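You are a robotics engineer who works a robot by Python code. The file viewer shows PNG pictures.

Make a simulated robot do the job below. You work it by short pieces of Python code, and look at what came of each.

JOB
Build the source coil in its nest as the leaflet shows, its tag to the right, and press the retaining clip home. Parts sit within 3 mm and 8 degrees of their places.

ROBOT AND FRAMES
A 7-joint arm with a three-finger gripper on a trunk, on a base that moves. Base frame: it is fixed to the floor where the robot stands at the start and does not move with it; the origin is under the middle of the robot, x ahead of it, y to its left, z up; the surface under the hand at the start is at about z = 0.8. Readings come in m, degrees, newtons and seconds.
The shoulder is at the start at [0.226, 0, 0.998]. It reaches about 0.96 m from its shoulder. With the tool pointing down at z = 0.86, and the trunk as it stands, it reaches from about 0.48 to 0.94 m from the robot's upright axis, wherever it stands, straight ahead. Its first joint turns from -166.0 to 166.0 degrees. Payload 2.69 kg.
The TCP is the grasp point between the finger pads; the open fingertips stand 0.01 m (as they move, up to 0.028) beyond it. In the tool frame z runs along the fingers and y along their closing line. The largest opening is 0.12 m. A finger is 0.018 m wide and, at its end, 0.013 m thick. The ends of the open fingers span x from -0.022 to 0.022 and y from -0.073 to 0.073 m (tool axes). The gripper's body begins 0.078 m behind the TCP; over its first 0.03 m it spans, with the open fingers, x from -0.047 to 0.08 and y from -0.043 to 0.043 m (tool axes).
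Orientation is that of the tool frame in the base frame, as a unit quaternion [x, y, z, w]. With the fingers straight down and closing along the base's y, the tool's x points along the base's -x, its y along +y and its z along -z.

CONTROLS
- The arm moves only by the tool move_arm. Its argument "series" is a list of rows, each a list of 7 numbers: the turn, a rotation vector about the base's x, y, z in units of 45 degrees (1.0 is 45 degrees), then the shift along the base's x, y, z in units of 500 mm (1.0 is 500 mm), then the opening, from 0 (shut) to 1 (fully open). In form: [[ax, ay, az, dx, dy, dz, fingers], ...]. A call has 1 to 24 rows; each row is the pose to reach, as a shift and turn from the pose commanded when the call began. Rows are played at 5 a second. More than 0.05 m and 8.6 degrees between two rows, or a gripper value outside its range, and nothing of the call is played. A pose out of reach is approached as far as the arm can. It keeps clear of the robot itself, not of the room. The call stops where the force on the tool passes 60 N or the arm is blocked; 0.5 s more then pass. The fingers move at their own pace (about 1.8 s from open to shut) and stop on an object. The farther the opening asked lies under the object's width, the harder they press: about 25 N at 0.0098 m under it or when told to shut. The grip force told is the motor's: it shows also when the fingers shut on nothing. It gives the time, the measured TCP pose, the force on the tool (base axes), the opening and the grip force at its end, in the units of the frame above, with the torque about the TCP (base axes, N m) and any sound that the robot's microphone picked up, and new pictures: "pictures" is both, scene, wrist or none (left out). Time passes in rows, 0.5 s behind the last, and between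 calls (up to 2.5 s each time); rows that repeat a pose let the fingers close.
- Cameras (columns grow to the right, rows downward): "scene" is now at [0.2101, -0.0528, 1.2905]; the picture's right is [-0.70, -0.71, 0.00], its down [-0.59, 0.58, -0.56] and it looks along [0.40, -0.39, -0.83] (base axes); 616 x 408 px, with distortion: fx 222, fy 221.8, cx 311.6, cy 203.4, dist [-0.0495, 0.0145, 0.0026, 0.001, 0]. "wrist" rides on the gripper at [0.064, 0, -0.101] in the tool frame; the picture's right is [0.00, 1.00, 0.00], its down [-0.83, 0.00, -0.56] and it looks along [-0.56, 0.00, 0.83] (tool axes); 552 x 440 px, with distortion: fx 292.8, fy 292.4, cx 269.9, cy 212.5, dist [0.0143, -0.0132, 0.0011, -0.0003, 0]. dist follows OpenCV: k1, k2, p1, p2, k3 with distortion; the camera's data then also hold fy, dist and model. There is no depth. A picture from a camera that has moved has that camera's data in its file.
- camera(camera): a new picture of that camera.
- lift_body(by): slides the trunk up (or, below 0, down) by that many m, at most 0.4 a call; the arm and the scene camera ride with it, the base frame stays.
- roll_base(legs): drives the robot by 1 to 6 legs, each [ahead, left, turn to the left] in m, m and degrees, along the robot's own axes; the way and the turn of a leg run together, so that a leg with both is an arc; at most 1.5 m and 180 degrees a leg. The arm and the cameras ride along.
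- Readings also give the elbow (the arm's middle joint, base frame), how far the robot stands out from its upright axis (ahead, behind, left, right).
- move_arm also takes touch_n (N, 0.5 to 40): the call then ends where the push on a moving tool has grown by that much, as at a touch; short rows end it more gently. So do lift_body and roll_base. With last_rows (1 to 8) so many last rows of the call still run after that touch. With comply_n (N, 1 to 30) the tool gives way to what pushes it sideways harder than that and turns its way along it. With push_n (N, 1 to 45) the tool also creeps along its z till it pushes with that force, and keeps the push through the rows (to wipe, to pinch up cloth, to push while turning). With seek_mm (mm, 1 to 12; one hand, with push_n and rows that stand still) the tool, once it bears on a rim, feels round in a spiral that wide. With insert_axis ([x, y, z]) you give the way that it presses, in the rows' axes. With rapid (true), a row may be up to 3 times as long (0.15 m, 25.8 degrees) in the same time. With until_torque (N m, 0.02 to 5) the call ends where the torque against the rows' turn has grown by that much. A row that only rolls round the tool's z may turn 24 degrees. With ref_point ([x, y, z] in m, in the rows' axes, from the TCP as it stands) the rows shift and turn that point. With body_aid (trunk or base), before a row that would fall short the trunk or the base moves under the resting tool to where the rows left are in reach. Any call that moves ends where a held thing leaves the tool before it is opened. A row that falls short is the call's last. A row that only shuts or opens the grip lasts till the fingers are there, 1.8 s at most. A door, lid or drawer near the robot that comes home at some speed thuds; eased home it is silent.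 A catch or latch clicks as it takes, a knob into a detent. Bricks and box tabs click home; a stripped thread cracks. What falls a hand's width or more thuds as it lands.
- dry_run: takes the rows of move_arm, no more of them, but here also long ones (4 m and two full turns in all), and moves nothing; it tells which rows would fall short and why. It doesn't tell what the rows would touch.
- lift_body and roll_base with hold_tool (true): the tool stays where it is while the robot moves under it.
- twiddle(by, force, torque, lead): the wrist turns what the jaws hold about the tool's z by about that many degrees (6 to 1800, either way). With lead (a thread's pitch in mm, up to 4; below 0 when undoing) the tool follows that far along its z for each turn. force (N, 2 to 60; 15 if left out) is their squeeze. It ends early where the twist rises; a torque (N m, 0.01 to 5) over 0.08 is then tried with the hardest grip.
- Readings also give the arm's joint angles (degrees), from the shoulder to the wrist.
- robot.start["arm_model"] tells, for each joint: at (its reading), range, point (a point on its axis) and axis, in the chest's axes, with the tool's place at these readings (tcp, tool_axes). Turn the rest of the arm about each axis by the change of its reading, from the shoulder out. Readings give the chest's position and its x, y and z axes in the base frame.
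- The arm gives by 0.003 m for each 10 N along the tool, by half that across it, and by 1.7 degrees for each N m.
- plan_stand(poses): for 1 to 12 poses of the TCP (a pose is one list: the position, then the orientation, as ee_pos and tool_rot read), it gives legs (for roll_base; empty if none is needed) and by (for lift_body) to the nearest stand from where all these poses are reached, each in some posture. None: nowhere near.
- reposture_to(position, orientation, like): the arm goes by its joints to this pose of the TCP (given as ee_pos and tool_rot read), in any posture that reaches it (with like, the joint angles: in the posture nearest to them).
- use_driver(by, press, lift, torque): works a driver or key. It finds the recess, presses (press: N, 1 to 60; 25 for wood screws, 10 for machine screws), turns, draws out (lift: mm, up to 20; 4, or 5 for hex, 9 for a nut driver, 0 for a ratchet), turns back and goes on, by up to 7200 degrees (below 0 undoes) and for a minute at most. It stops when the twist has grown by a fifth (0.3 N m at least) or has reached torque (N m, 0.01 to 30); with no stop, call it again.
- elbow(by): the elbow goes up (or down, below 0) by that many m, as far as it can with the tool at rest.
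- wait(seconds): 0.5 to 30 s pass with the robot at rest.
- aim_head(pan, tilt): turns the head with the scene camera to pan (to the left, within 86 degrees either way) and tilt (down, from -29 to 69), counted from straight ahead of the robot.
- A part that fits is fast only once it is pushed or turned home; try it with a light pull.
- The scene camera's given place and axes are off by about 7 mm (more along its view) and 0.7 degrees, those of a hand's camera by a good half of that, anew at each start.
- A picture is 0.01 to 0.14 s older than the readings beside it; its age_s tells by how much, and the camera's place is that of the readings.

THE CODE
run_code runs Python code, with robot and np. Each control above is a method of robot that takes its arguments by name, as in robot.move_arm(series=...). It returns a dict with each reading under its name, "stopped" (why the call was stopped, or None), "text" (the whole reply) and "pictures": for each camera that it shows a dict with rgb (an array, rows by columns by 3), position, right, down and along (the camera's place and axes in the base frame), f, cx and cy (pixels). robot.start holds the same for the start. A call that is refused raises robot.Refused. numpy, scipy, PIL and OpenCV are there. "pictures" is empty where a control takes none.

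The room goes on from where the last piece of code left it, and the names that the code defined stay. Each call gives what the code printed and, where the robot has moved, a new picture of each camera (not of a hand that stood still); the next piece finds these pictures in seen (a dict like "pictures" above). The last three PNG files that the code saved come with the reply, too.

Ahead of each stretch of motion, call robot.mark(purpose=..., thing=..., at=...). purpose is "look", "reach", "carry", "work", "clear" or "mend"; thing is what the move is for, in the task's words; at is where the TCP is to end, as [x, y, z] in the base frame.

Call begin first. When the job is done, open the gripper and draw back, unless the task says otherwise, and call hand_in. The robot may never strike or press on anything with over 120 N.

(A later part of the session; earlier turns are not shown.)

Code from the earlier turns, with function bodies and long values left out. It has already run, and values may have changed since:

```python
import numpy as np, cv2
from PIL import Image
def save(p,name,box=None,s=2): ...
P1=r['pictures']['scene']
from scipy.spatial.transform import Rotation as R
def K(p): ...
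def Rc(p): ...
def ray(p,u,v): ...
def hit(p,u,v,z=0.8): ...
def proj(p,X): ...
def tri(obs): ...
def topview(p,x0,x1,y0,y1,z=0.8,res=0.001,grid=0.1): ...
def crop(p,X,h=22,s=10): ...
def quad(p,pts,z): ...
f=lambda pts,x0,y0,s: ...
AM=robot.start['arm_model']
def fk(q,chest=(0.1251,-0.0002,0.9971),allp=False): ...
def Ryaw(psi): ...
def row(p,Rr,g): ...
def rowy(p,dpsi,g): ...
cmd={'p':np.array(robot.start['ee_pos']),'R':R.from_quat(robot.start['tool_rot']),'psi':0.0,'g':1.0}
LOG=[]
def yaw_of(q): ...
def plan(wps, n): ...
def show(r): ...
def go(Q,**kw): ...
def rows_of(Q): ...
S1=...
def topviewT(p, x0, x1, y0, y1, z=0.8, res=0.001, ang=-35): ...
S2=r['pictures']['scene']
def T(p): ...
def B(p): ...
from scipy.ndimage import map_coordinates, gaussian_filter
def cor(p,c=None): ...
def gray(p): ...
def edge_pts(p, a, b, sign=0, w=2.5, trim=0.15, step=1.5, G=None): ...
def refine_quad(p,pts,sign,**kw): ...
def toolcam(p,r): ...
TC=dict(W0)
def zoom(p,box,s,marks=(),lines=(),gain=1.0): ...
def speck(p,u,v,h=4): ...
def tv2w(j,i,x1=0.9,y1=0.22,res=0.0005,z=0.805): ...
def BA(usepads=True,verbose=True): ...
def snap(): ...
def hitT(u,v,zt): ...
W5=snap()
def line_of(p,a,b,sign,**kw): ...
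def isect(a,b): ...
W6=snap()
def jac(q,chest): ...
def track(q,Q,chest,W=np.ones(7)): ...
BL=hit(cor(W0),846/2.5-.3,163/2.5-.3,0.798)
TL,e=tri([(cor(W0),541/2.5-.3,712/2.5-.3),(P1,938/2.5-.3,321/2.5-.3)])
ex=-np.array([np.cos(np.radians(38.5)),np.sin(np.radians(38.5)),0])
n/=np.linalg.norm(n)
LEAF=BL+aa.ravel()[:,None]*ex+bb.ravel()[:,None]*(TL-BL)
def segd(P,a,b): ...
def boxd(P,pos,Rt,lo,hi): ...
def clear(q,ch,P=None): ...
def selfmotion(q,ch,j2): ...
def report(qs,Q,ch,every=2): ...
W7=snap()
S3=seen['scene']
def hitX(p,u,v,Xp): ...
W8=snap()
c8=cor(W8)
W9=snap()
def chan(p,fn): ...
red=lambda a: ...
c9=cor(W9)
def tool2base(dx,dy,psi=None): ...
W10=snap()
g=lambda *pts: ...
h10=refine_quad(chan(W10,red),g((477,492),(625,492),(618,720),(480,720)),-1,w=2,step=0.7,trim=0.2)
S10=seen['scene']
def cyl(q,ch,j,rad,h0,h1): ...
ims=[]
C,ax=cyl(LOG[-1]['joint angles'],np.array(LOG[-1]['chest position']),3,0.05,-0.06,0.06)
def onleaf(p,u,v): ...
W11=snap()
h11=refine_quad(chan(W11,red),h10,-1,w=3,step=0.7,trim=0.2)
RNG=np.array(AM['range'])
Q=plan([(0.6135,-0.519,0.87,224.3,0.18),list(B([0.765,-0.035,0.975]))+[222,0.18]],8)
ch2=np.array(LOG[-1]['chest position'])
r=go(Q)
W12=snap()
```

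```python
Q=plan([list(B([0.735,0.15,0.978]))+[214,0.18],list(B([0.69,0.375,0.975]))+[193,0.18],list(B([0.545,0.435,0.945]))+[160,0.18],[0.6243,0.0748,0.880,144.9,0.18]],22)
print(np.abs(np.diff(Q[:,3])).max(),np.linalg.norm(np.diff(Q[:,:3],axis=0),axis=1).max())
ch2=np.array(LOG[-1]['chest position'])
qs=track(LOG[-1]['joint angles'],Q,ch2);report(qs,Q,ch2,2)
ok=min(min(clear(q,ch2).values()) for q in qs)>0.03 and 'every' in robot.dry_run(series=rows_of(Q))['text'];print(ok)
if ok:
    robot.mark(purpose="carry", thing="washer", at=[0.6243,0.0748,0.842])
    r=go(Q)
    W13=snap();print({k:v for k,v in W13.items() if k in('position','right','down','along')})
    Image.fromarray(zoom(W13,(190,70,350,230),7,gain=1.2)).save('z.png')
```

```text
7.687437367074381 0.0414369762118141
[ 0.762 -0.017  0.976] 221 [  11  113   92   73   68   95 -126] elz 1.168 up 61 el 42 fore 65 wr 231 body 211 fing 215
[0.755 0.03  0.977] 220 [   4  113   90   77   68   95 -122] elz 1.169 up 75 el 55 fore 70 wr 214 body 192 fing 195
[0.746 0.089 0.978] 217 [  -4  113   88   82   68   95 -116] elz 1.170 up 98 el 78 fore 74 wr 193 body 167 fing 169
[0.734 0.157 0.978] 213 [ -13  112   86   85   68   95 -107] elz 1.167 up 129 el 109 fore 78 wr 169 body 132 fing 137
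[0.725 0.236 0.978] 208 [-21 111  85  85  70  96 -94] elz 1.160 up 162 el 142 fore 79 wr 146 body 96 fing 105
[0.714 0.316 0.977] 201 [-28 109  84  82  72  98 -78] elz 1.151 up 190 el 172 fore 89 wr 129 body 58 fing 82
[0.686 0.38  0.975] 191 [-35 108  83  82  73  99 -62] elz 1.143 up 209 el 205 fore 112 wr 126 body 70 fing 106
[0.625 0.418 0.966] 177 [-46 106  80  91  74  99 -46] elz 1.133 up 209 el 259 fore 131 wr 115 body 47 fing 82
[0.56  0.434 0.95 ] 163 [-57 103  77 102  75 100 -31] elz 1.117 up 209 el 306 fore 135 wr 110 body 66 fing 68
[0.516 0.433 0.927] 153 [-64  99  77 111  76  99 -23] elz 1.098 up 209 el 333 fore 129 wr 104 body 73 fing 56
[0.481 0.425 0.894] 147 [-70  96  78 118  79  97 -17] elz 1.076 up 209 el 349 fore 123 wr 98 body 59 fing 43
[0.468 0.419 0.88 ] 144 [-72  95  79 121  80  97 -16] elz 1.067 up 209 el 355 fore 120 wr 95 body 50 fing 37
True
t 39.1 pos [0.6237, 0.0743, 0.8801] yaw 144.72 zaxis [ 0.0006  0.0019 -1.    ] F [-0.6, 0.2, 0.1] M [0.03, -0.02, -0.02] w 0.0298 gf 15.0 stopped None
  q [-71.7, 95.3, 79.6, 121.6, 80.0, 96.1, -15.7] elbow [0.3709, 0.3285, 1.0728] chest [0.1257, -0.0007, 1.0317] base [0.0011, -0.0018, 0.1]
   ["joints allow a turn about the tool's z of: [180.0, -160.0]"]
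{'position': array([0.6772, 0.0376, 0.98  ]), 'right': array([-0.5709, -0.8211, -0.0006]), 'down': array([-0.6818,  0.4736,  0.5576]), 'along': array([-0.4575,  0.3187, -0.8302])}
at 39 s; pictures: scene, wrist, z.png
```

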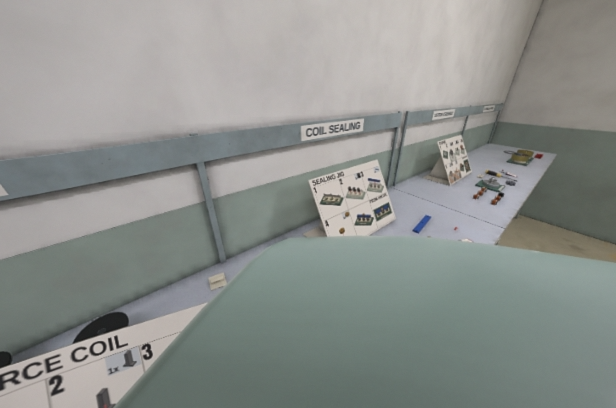

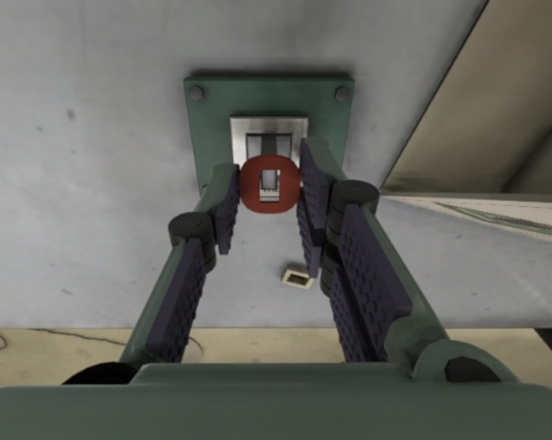

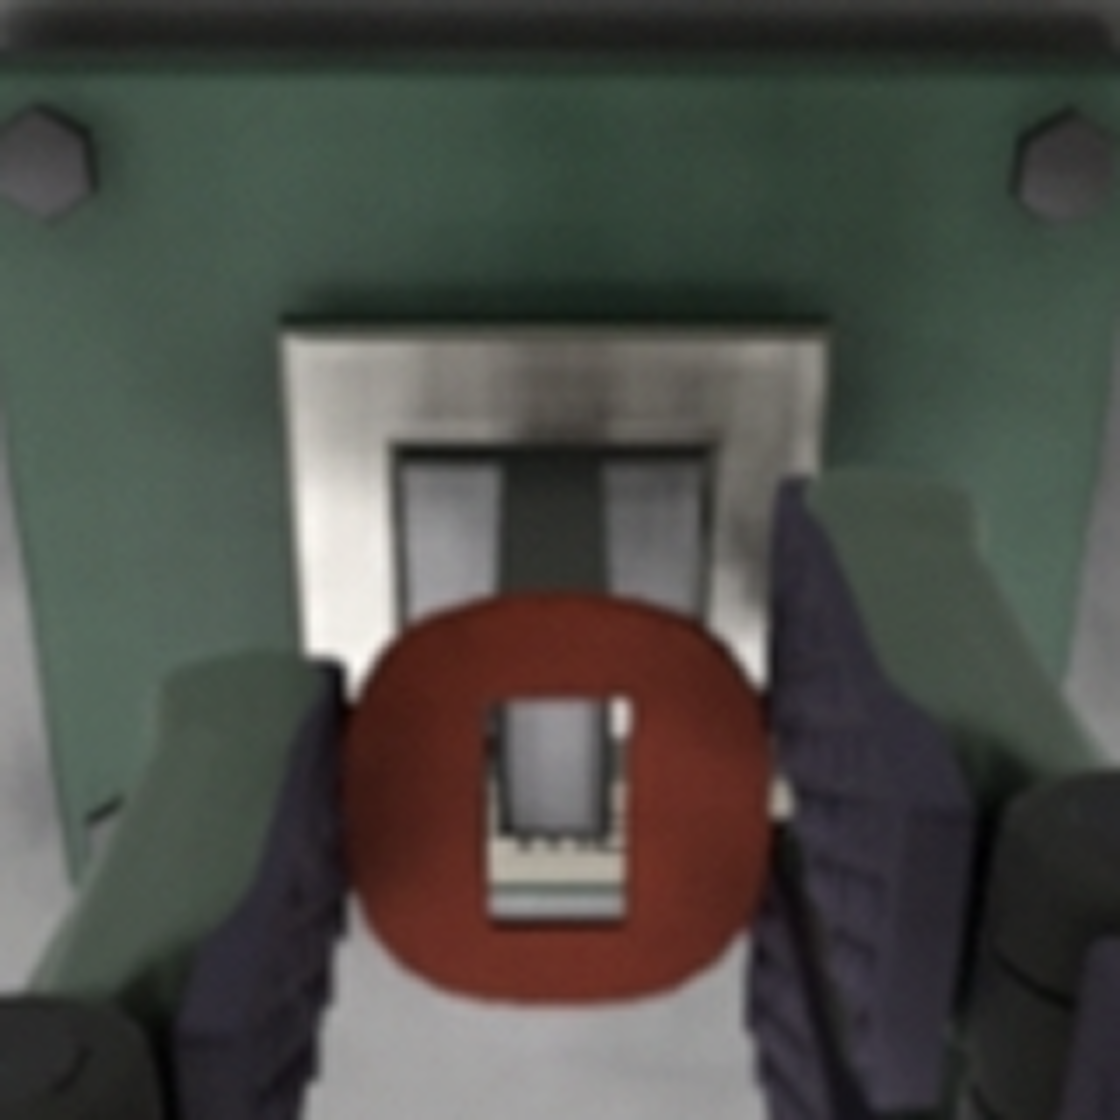

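```python
def nest_in_tool(W,guess,lenL=0.02,lenR=0.012,verbose=True):
    # guess: (x,y,z) of the rim's centre in the tool frame; hand heading about 145 deg
    tc=cor(TC);x,y,z=guess;G=gray(W);ang=0
    for it in range(3):
        Rr=R.from_euler('z',ang).as_matrix();P=lambda a,b: proj(tc,np.array([x,y,z])+Rr@[a,b,0])[0]
        w=3.5 if it==0 else 1.5
        Lb=line_of(W,P(0.0185,-0.0226),P(0.0185,0.0226),1,w=w,trim=0.05,G=G)
        Ll=line_of(W,P(0.0185,-0.0226),P(0.0185-lenL,-0.0226),-1,w=w,trim=0.1,step=0.8,G=G)
        Lr=line_of(W,P(0.0185,0.0226),P(0.0185-lenR,0.0226),1,w=w,trim=0.1,step=0.8,G=G)
        A_,B_=isect(Lb,Ll),isect(Lb,Lr)
        for k in range(4):
            a,b=hitT(*A_,z),hitT(*B_,z);z=(z-tc['position'][2])*0.0453/np.linalg.norm(a-b)+tc['position'][2]
        a,b=hitT(*A_,z),hitT(*B_,z);ang=-np.arctan2((b-a)[0],(b-a)[1])
        c=(a+b)/2-R.from_euler('z',ang).as_matrix()@[0.0185,0,0];x,y=c[:2]
    if verbose: print('nest in tool',np.array([x,y,z]),'ang %.2f'%np.degrees(ang))
    return np.array([x,y,z]),np.degrees(ang)
N7,_=nest_in_tool(W7,(0,0,0.073));N13,_=nest_in_tool(W13,(0,0,0.068));N5,_=nest_in_tool(W5,(-0.001,-0.001,0.058),lenR=0.006);N6,_=nest_in_tool(W6,(0,0,0.039),lenR=0.010)
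# post top in W7 and W13
t7=refine_quad(W7,f([(440,603),(522,603),(520,755),(440,755)],190,60,6),1,w=1.5,step=0.7,trim=0.2)
for h in (0.034,0.036,0.038): print(h);quad(cor(TC),t7,N7[2]-h)
g=lambda *pts: f(pts,190,70,7)
print('far edge of top',[hitT(*g((555,829))[0],N13[2]-h)-N13 for h in (0.034,0.036,0.038)])
print('foot in W7');quad(cor(TC),f([(352,448),(603,448),(598,598),(358,598)],190,60,6),N7[2])
h13=refine_quad(chan(W13,red),h11,-1,w=2,step=0.7,trim=0.2);quad(cor(TC),h13,0.023)
```

```text
nest in tool [0.0014 0.001  0.0724] ang -1.66
nest in tool [0.001  0.     0.0689] ang -0.02
nest in tool [-0.0015 -0.0011  0.0581] ang 0.16
nest in tool [0.0001 0.0001 0.0401] ang 0.36
0.034
 centre [-0.001   0.      0.0384]
  side 5.7 mm  ang 89.7
  side 14.3 mm  ang 176.4
  side 6.9 mm  ang -87.0
  side 13.9 mm  ang 1.3
0.036
 centre [-0.0001  0.      0.0364]
  side 5.6 mm  ang 89.7
  side 14.1 mm  ang 176.4
  side 6.8 mm  ang -87.0
  side 13.7 mm  ang 1.3
0.038
 centre [0.0009 0.     0.0344]
  side 5.6 mm  ang 89.7
  side 13.9 mm  ang 176.4
  side 6.7 mm  ang -87.0
  side 13.5 mm  ang 1.3
far edge of top [array([-0.0091,  0.    , -0.034 ]), array([-0.0081,  0.    , -0.036 ]), array([-0.007,  0.   , -0.038])]
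foot in W7
 centre [0.0007 0.0002 0.0724]
  side 25.6 mm  ang 89.9
  side 16.4 mm  ang 179.6
  side 25.8 mm  ang -90.0
  side 16.4 mm  ang 0.0
 centre [-0.0003  0.0001  0.023 ]
  side 9.7 mm  ang 89.3
  side 18.0 mm  ang 178.8
  side 10.6 mm  ang -90.7
  side 18.0 mm  ang 1.8
at 39 s; pictures: none, as the robot has not moved
```

```python
p=cmd['p']+tool2base(0.0010,0.0)
robot.mark(purpose="carry", thing="washer", at=[p[0],p[1],0.840])
Q=[[p[0],p[1],z,144.9,0.18] for z in (0.877,0.8745,0.872,0.8695,0.866,0.861,0.856,0.851,0.847,0.844,0.8415,0.8398)]
r=go(Q,touch_n=3)
W14=snap();print({k:v for k,v in W14.items() if k in('position','right','down','along')})
Image.fromarray(zoom(W14,(190,100,350,260),7,gain=1.2)).save('z.png')
```

```text
t 42.0 pos [0.625, 0.0739, 0.8431] yaw 144.98 zaxis [ 0. -0. -1.] F [0.2, -1.4, 0.5] M [-0.04, 0.04, 0.02] w 0.0298 gf 15.2 stopped stopped in row 12: the force on the tool changed by as much as was asked; the commanded pose now lies on the row's line, as far along as the tool got
  q [-71.8, 93.0, 84.1, 122.4, 84.3, 93.4, -15.9] elbow [0.3716, 0.3292, 1.0545] chest [0.1257, -0.0006, 1.0317] base [0.0011, -0.0018, 0.1]
   ["joints allow a turn about the tool's z of: [180.0, -160.0]", "stopped in row 12: the force on the tool changed by as much as was asked; the commanded pose now lies on the row's line, as far along as the tool got"]
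{'position': array([0.6781, 0.0381, 0.9434]), 'right': array([-0.5712, -0.8208, -0.0003]), 'down': array([-0.6822,  0.4746,  0.5561]), 'along': array([-0.4564,  0.3179, -0.8311])}
at 42 s; pictures: scene, wrist, z.png
```

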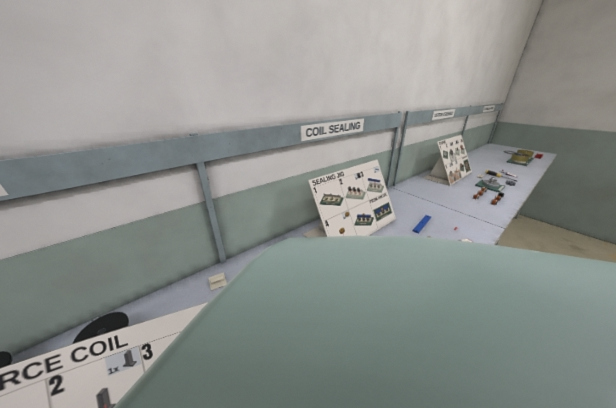

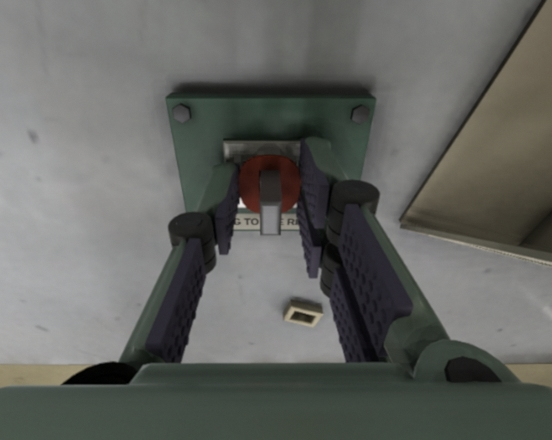

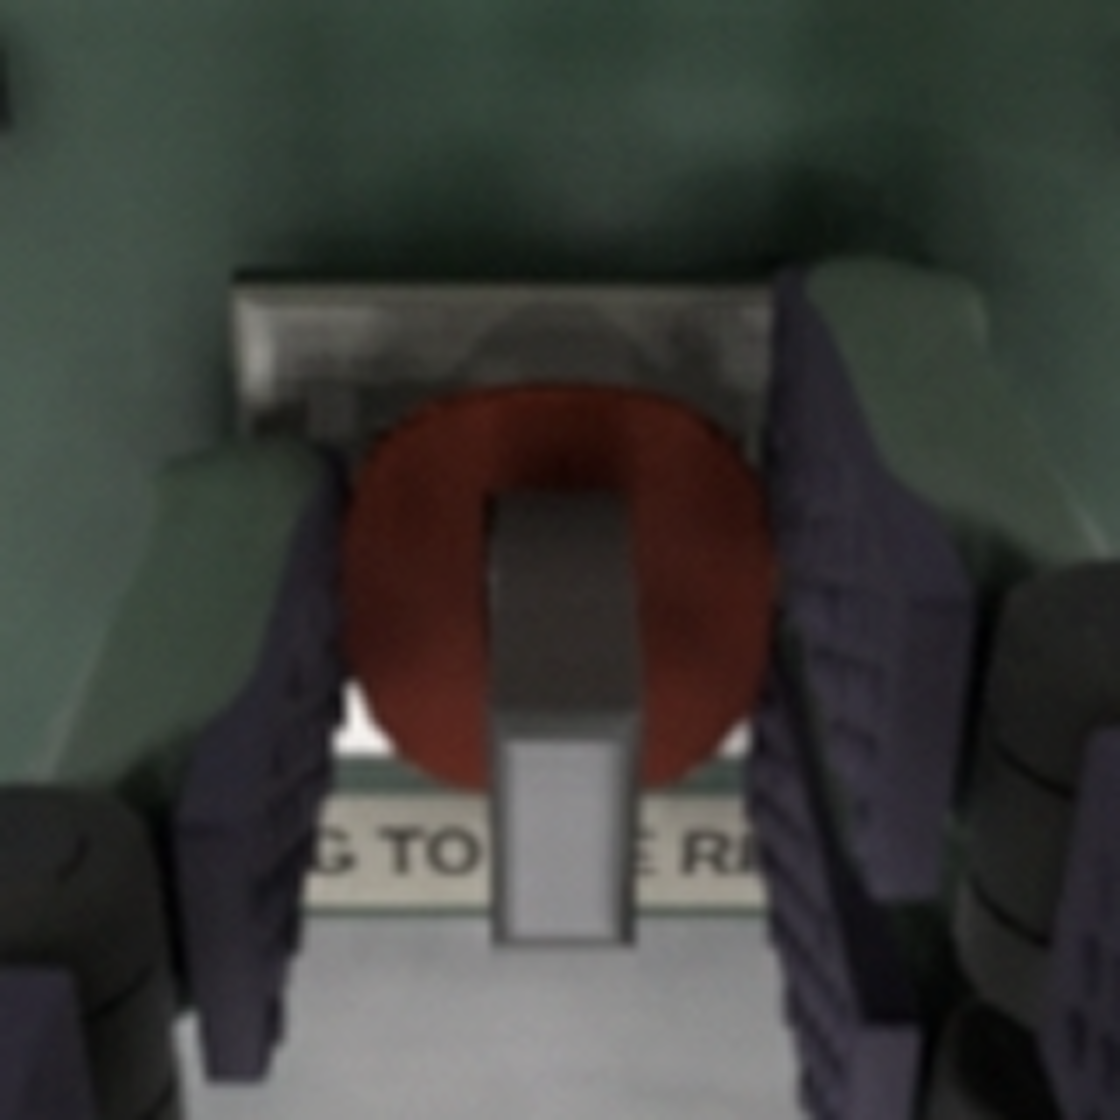

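```python
def bolts(W,guess):
    out=[]
    for uv in guess:
        u0,v0=int(uv[0]),int(uv[1]);a=gaussian_filter(W['rgb'][v0-14:v0+15,u0-14:u0+15].astype(float),(0.7,0.7,0))
        gn=(a[...,1]-a[...,0])/(a.sum(2)+30);thr=0.035
        m=(gn<thr).astype(np.uint8);nl,lab=cv2.connectedComponents(m);m=lab==lab[14,14];yy,xx=np.nonzero(m);out.append((u0-14+xx.mean(),v0-14+yy.mean(),m.sum()))
    return out
for nm,W,gs in (('W13',W13,[(196,93),(342,93)]),('W14',W14,[(181,114),(360,114)]),('W6',W6,[(183,107),(355,108)]),('W5',W5,[(191,103),(344,103)]),('W7',W7,[(198,93),(341,94)])):
    b=bolts(W,gs);z=0.05
    for k in range(5):
        A_,B_=hitT(*b[0][:2],z),hitT(*b[1][:2],z);z=(z+0.105)*0.083/np.linalg.norm(A_-B_)-0.105
    print(nm,np.round(b,1).tolist(),'mid',(A_+B_)/2,'camz',W['position'][2],'sum',W['position'][2]-z)
g=lambda *pts: f(pts,190,100,7)
for z in (0.0285,0.030,0.0315): print(hitT(*g((235,285))[0],z),hitT(*g((350,755))[0],z))
```

```text
W13 [[195.6, 93.4, 191.0], [341.9, 94.0, 176.0]] mid [0.0324 0.     0.0722] camz 0.98 sum 0.9077988485993934
W14 [[180.9, 113.7, 291.0], [360.2, 114.6, 269.0]] mid [0.0309 0.0009 0.0345] camz 0.9434 sum 0.9088561171179728
W6 [[183.0, 107.2, 261.0], [355.5, 108.4, 242.0]] mid [0.0321 0.0003 0.0416] camz 0.9505 sum 0.9088550563896192
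W5 [[189.9, 102.4, 205.0], [343.5, 103.4, 186.0]] mid [ 0.0299 -0.0011  0.0611] camz 0.9702 sum 0.9091176359605517
W7 [[197.9, 92.7, 177.0], [340.8, 93.7, 169.0]] mid [0.0318 0.0004 0.0765] camz 0.9852 sum 0.9087330184870339
[ 0.0206 -0.0212  0.0285] [-0.0165 -0.0157  0.0285]
[ 0.0201 -0.0215  0.03  ] [-0.0174 -0.0158  0.03  ]
[ 0.0195 -0.0217  0.0315] [-0.0184 -0.016   0.0315]
at 42 s; pictures: none, as the robot has not moved
```

```python
cmd['p'][2]=0.8425
c12=cor(W12)
Image.fromarray(np.hstack([zoom(W9,(10,320,80,390),10,gain=1.2),zoom(W12,(120,260,190,330),10,gain=1.3)])).save('z.png')
Image.fromarray(np.hstack([zoom(W12,(210,300,280,370),10,gain=1.5),zoom(W8,(185,320,255,390),10,gain=1.3)])).save('z2.png')
ims=[topviewT(p,0.33,0.83,-0.55,-0.1,z=0.80,res=0.001) for p in (c8,c9,c12)]
Image.fromarray(cv2.resize(np.hstack(ims),None,fx=1.3,fy=1.3)).save('top.png')
```

```text
at 42 s; pictures: z.png, z2.png, top.png
```

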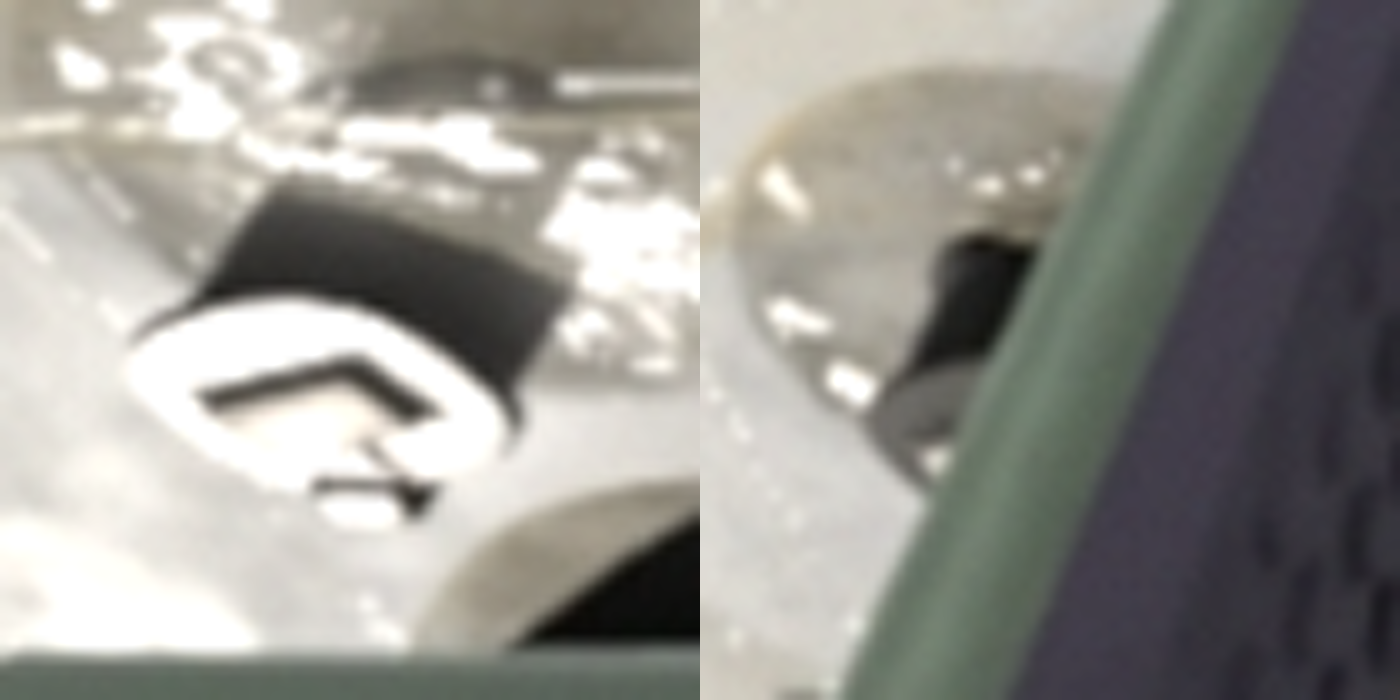

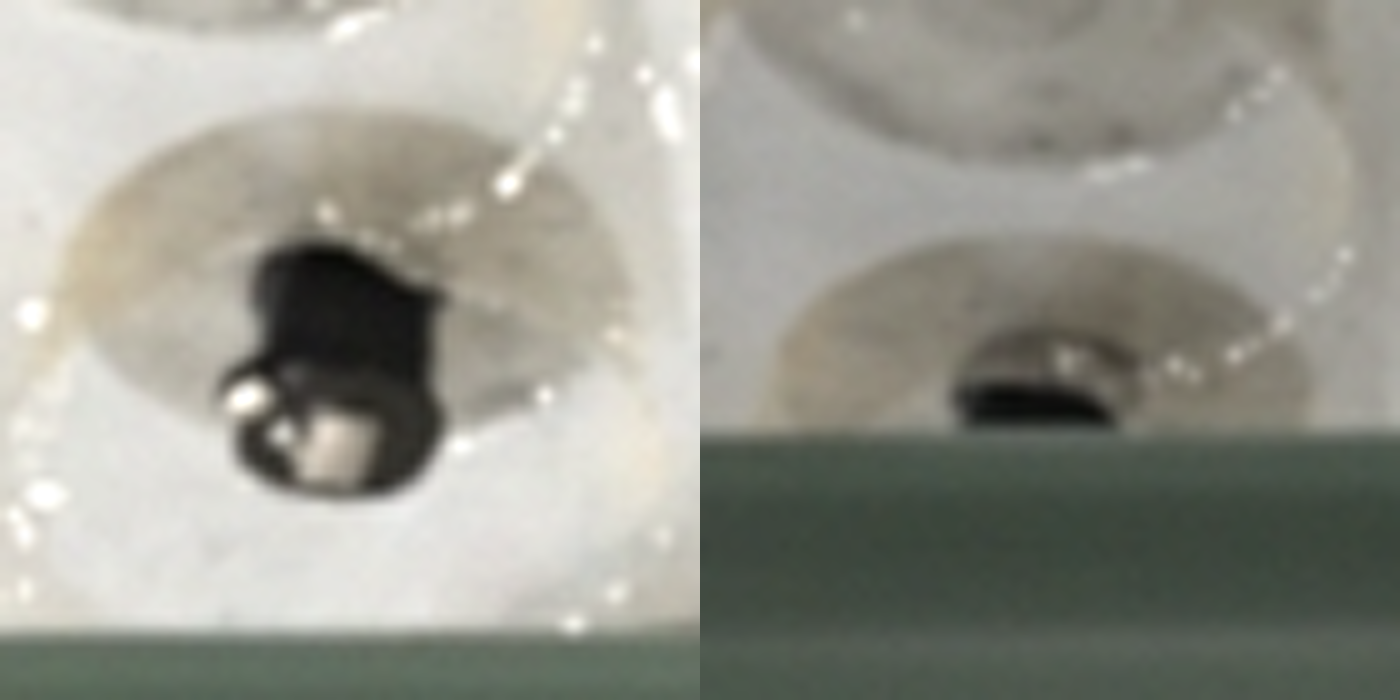

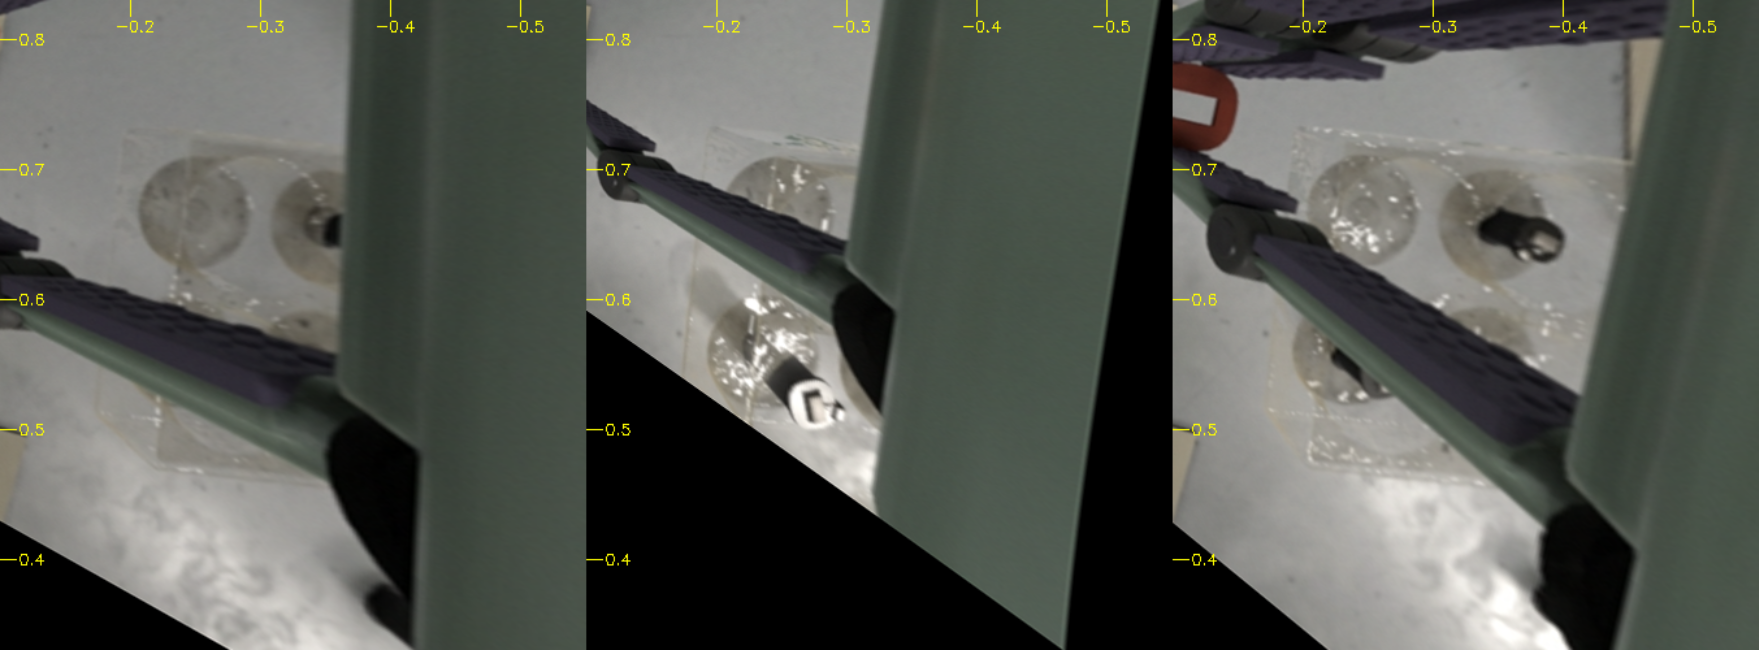

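```python
top1=f([(322,400)],10,320,10)[0]
for z in (0.825,0.83,0.835): print(z,T(hit(c9,*top1,z)),T(hit(c9,*f([(360,510)],10,320,10)[0],z+0.002)))
sav=dict(cmd);cmd['p']=np.array([cmd['p'][0],cmd['p'][1],0.885]);cmd['g']=0.36
Qa=plan([list(B([0.545,0.435,0.945]))+[160,0.36],list(B([0.69,0.375,0.975]))+[193,0.4],list(B([0.725,0.17,0.978]))+[208,0.5],list(B([0.68,-0.04,0.975]))+[213,0.55],list(B([0.585,-0.195,0.945]))+[214.5,0.55]],24)
cmd.update(sav)
ch2=np.array(LOG[-1]['chest position'])
Qb=np.linspace(Qa[-1],list(B([0.562,-0.234,0.84]))+[214.5,0.35],6)[1:]
Q=np.vstack([Qa,Qb])
print(np.abs(np.diff(Q[:,3])).max(),np.linalg.norm(np.diff(Q[:,:3],axis=0),axis=1).max())
qs=track(LOG[-1]['joint angles'],Q,ch2);report(qs,Q,ch2,1)
```

```text
0.825 [ 0.5596 -0.2362  0.825 ] [ 0.5557 -0.2513  0.827 ]
0.83 [ 0.5677 -0.2287  0.83  ] [ 0.564  -0.2432  0.832 ]
0.835 [ 0.5757 -0.2211  0.835 ] [ 0.5722 -0.235   0.837 ]
8.537013718348561 0.049319341603919285
[0.484 0.425 0.9  ] 147 [-69  97  78 118  78  97 -17] elz 1.083 up 210 el 351 fore 124 wr 99 body 61 fing 45
[0.503 0.431 0.917] 151 [-66  99  77 113  77  98 -20] elz 1.095 up 210 el 342 fore 127 wr 102 body 70 fing 51
[0.525 0.434 0.934] 155 [-63 101  77 109  76  99 -24] elz 1.106 up 210 el 330 fore 131 wr 106 body 74 fing 59
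[0.548 0.435 0.946] 160 [-59 102  77 104  75  99 -29] elz 1.116 up 210 el 316 fore 134 wr 109 body 71 fing 66
[0.578 0.432 0.955] 167 [-54 104  78  99  74  99 -35] elz 1.125 up 210 el 296 fore 135 wr 110 body 56 fing 71
[0.614 0.422 0.964] 175 [-48 106  80  93  74  99 -44] elz 1.134 up 210 el 269 fore 133 wr 113 body 47 fing 78
[0.652 0.407 0.97 ] 184 [-42 107  82  87  73  99 -52] elz 1.142 up 210 el 239 fore 126 wr 120 body 63 fing 98
[0.683 0.383 0.974] 191 [-36 108  83  83  73  98 -61] elz 1.147 up 210 el 210 fore 115 wr 126 body 71 fing 106
[0.703 0.352 0.976] 196 [-31 109  84  82  72  98 -69] elz 1.151 up 205 el 190 fore 101 wr 127 body 58 fing 93
[0.715 0.31  0.977] 200 [-27 110  85  82  71  97 -77] elz 1.155 up 190 el 172 fore 89 wr 130 body 59 fing 82
[0.722 0.262 0.977] 203 [-24 110  85  84  70  96 -86] elz 1.160 up 174 el 154 fore 82 wr 138 body 82 fing 93
[0.724 0.213 0.978] 206 [-20 111  86  86  69  96 -94] elz 1.165 up 157 el 137 fore 81 wr 150 body 100 fing 110
[0.725 0.167 0.978] 208 [ -15  112   86   87   68   95 -101] elz 1.170 up 140 el 120 fore 81 wr 160 body 116 fing 124
[0.723 0.123 0.978] 209 [ -11  112   86   88   68   95 -108] elz 1.170 up 123 el 103 fore 78 wr 168 body 127 fing 135
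[0.716 0.077 0.977] 210 [  -7  112   85   89   68   95 -115] elz 1.170 up 107 el 87 fore 76 wr 173 body 135 fing 142
[0.706 0.033 0.977] 211 [  -3  112   85   90   68   95 -121] elz 1.170 up 93 el 73 fore 74 wr 175 body 138 fing 145
[ 0.693 -0.008  0.976] 212 [   1  112   85   91   68   95 -127] elz 1.170 up 81 el 61 fore 72 wr 174 body 138 fing 144
[ 0.678 -0.044  0.975] 213 [   5  112   85   92   68   94 -132] elz 1.169 up 72 el 52 fore 70 wr 170 body 135 fing 141
[ 0.663 -0.077  0.972] 213 [   9  112   85   93   67   94 -137] elz 1.172 up 68 el 48 fore 70 wr 164 body 130 fing 135
[ 0.646 -0.107  0.967] 213 [  12  112   86   93   67   93 -141] elz 1.171 up 62 el 43 fore 68 wr 155 body 123 fing 129
[ 0.629 -0.135  0.961] 214 [  16  112   86   94   67   92 -145] elz 1.171 up 58 el 38 fore 66 wr 145 body 117 fing 121
[ 0.613 -0.159  0.955] 214 [  19  112   87   95   67   91 -149] elz 1.171 up 54 el 36 fore 64 wr 135 body 111 fing 115
[ 0.598 -0.179  0.95 ] 214 [  21  112   88   95   67   90 -152] elz 1.170 up 51 el 34 fore 63 wr 126 body 104 fing 110
[ 0.585 -0.195  0.945] 214 [  24  112   88   96   68   90 -154] elz 1.170 up 49 el 32 fore 62 wr 120 body 97 fing 105
[ 0.58  -0.203  0.924] 214 [  25  111   90   97   69   88 -155] elz 1.161 up 39 el 23 fore 52 wr 108 body 95 fing 113
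[ 0.576 -0.211  0.903] 214 [  26  110   92   97   71   86 -157] elz 1.152 up 30 el 13 fore 42 wr 99 body 94 fing 124
[ 0.571 -0.218  0.882] 214 [  27  108   94   98   72   84 -158] elz 1.143 up 20 el 4 fore 32 wr 92 body 93 fing 135
[ 0.567 -0.226  0.861] 214 [  29  107   95   98   74   83 -159] elz 1.133 up 10 el -6 fore 22 wr 88 body 93 fing 146
[ 0.562 -0.234  0.84 ] 214 [  30  105   97   98   76   81 -161] elz 1.123 up -0 el -15 fore 13 wr 87 body 96 fing 157
at 42 s; pictures: none, as the robot has not moved
```

```python
p=cmd['p']+tool2base(-0.0007,0.0005)
robot.mark(purpose="clear", thing="washer", at=[p[0],p[1],0.885])
Q=[[p[0],p[1],0.841,144.9,0.18],[p[0],p[1],0.841,144.9,0.33]]+[[p[0],p[1],z,144.9,0.35] for z in (0.846,0.858,0.873,0.885)]
r=go(Q)
W15=snap();print({k:v for k,v in W15.items() if k in('position','right','down','along')})
Image.fromarray(zoom(W15,(200,80,340,220),8,gain=1.2)).save('z.png')
```

```text
t 44.0 pos [0.6243, 0.0745, 0.8855] yaw 144.98 zaxis [ 0.0025  0.0013 -1.    ] F [0.0, -0.9, 0.2] M [0.02, 0.0, -0.01] w 0.0426 gf 0.0 stopped None
  q [-71.8, 96.0, 79.2, 121.3, 79.3, 96.0, -15.6] elbow [0.3718, 0.3286, 1.0755] chest [0.1257, -0.0006, 1.0317] base [0.0011, -0.0018, 0.1]
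   ["joints allow a turn about the tool's z of: [190.0, -160.0]"]
{'position': array([0.6767, 0.0384, 0.9857]), 'right': array([-0.5713, -0.8207, -0.0026]), 'down': array([-0.6836,  0.4742,  0.5549]), 'along': array([-0.4542,  0.3189, -0.832 ])}
at 44 s; pictures: scene, wrist, z.png
```

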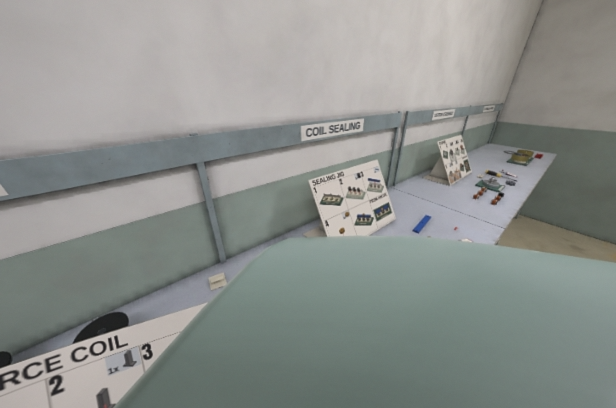

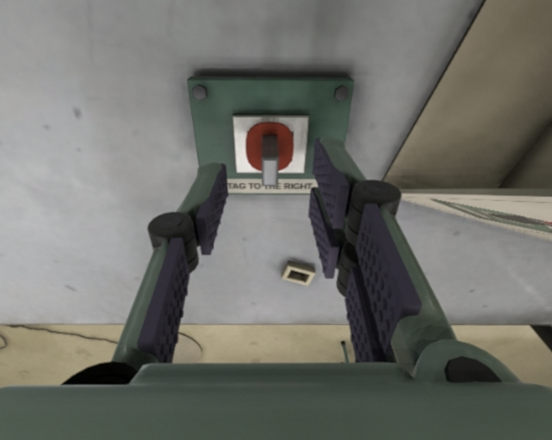

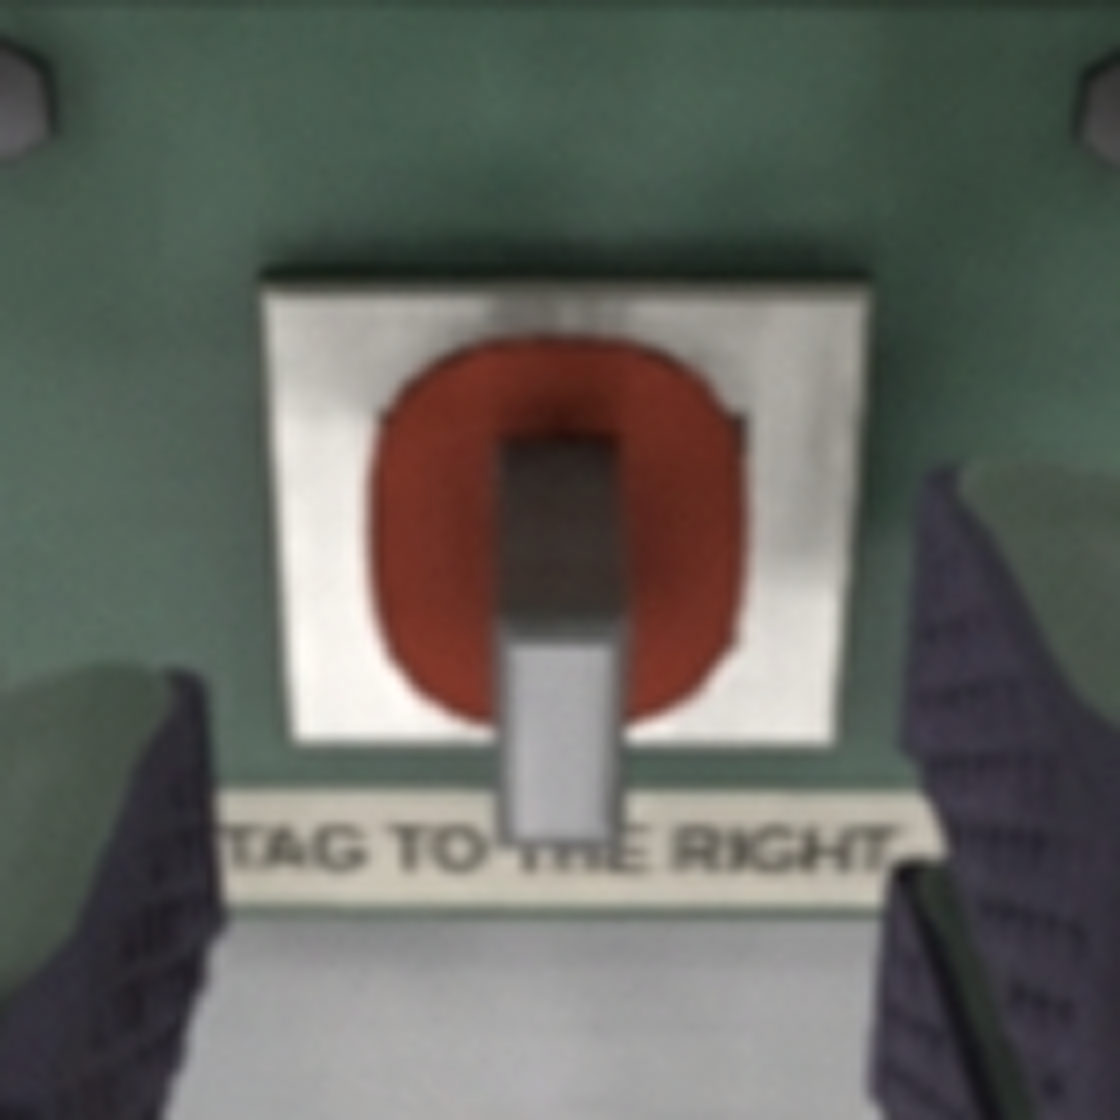

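```python
Q=plan([list(B([0.545,0.435,0.945]))+[160,0.36],list(B([0.69,0.375,0.975]))+[192.5,0.4],list(B([0.725,0.17,0.978]))+[208,0.5],list(B([0.68,-0.04,0.975]))+[213,0.55],list(B([0.59,-0.19,0.95]))+[214.5,0.55]],24)
print(np.abs(np.diff(Q[:,3])).max(),np.linalg.norm(np.diff(Q[:,:3],axis=0),axis=1).max())
t=robot.dry_run(series=rows_of(Q))['text'];print(t)
if 'every' in t:
    robot.mark(purpose="reach", thing="coil", at=B([0.562,-0.234,0.84]).tolist())
    r=go(Q)
    print(clear(r['joint angles'],np.array(r['chest position'])))
    W16=snap();print({k:v for k,v in W16.items() if k in('position','right','down','along')})
    save(W16,'w.png',None,2.5)
```

```text
8.371202109643889 0.048960807540893145
every row is in reach
t 49.3 pos [0.3729, -0.4929, 0.9502] yaw -145.34 zaxis [-0.0012  0.0038 -1.    ] F [0.6, 0.5, 0.9] M [0.02, 0.02, 0.03] w 0.0647 gf 0.0 stopped None
  q [23.2, 111.5, 86.8, 95.0, 68.2, 91.3, -153.7] elbow [0.5164, -0.1647, 1.1655] chest [0.1257, -0.0006, 1.0314] base [0.0011, -0.0018, 0.1]
   ["joints allow a turn about the tool's z of: [330.0, -20.0]"]
{'up': np.float64(0.04450272492922894), 'el': np.float64(0.02752501202823801), 'fore': np.float64(0.05739552995566512), 'wr': np.float64(0.12481265323125416), 'body': np.float64(0.09972341488958456), 'fing': np.float64(0.10578704438358578)}
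{'position': array([ 0.426 , -0.4553,  1.0506]), 'right': array([ 0.5736, -0.819 , -0.0008]), 'down': array([-0.6818, -0.4781,  0.5538]), 'along': array([-0.454 , -0.3171, -0.8327])}
at 49 s; pictures: scene, wrist, w.png
```

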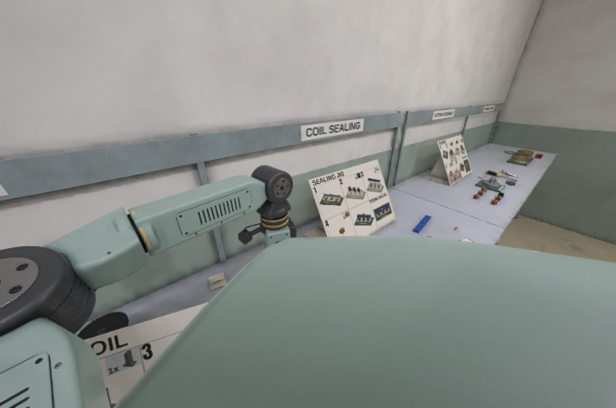

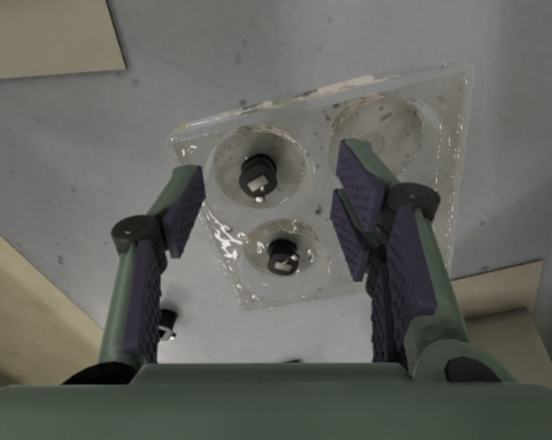

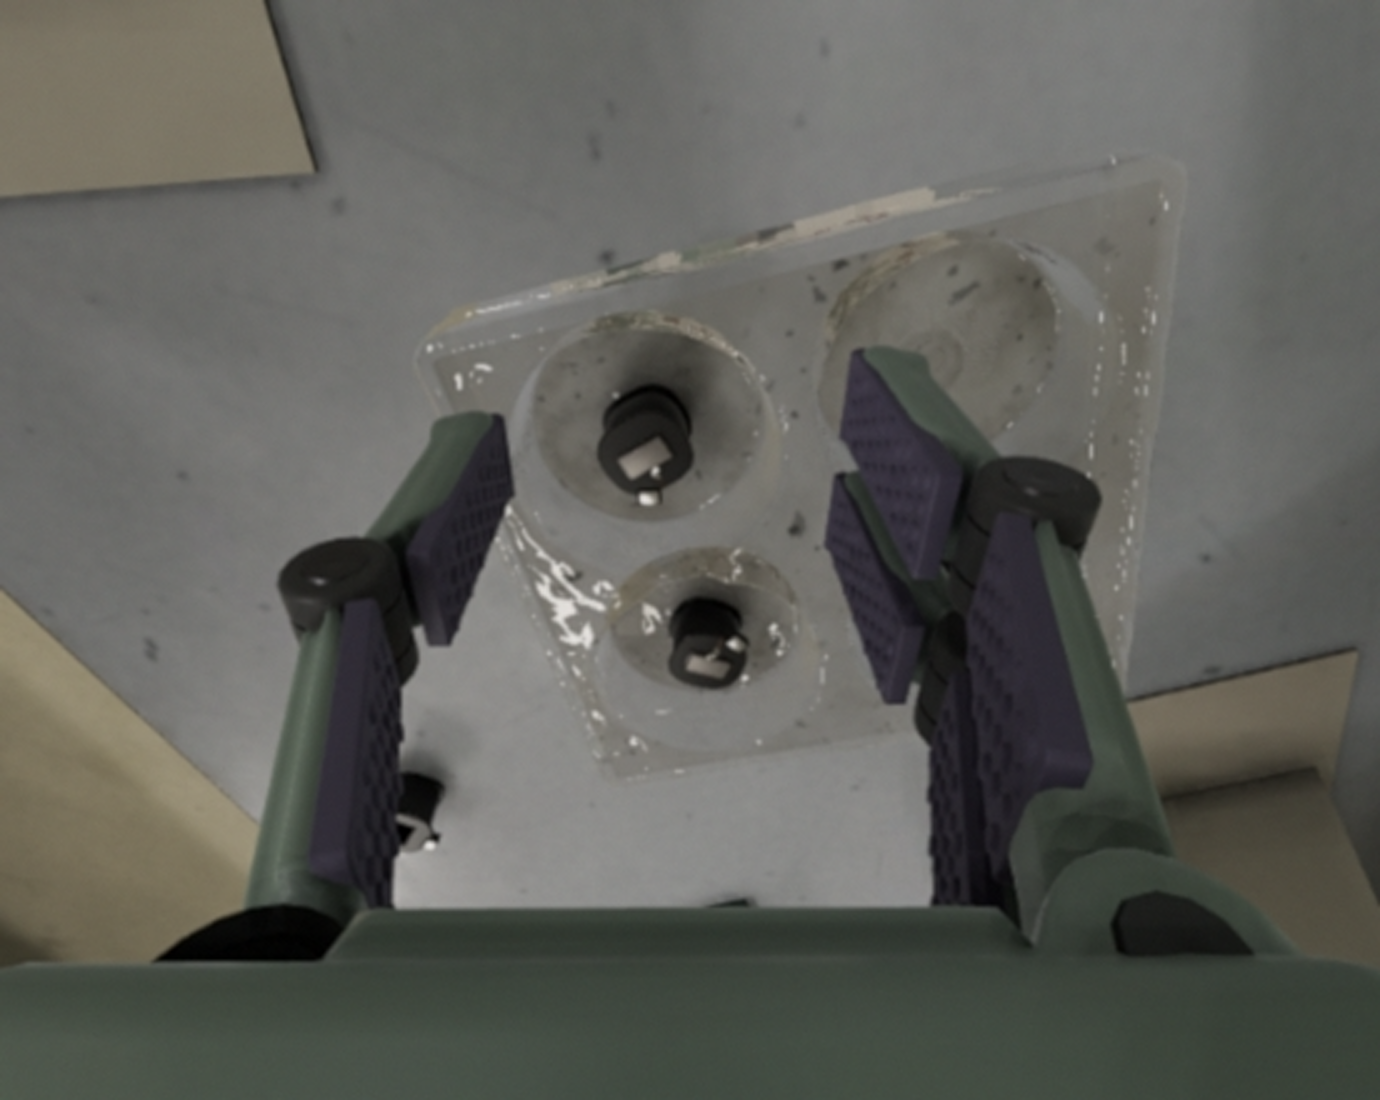

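```python
c16=cor(W16)
Image.fromarray(np.hstack([zoom(W16,(232,148,292,208),9,gain=1.8),zoom(W16,(254,228,314,288),9,gain=1.8),zoom(W16,(135,295,195,355),9,gain=1.8)])).save('z.png')
# rectify the leaflet from the scene picture
ey=(TL-BL)/np.linalg.norm(TL-BL)
def leafview(p,a0,a1,b0,b1,res=0.0003):
    A_,B_=np.meshgrid(np.arange(a0,a1,res),np.arange(b1,b0,-res));X=BL+A_.ravel()[:,None]*ex+B_.ravel()[:,None]*ey
    uv=proj(p,X).astype(np.float32);return cv2.remap(p['rgb'],uv[:,0].reshape(A_.shape),uv[:,1].reshape(A_.shape),cv2.INTER_CUBIC)
Image.fromarray(leafview(P1,-0.01,0.44,-0.01,0.32)).save('leaf.png')
for z in (0.797,0.825): print(T(hit(c16,168,316,z)),T(hit(c16,163,333,z)))
```

```text
[ 0.367  -0.3951  0.797 ] [ 0.3408 -0.4257  0.797 ]
[ 0.3937 -0.3656  0.825 ] [ 0.3704 -0.3929  0.825 ]
at 49 s; pictures: z.png, leaf.png
```

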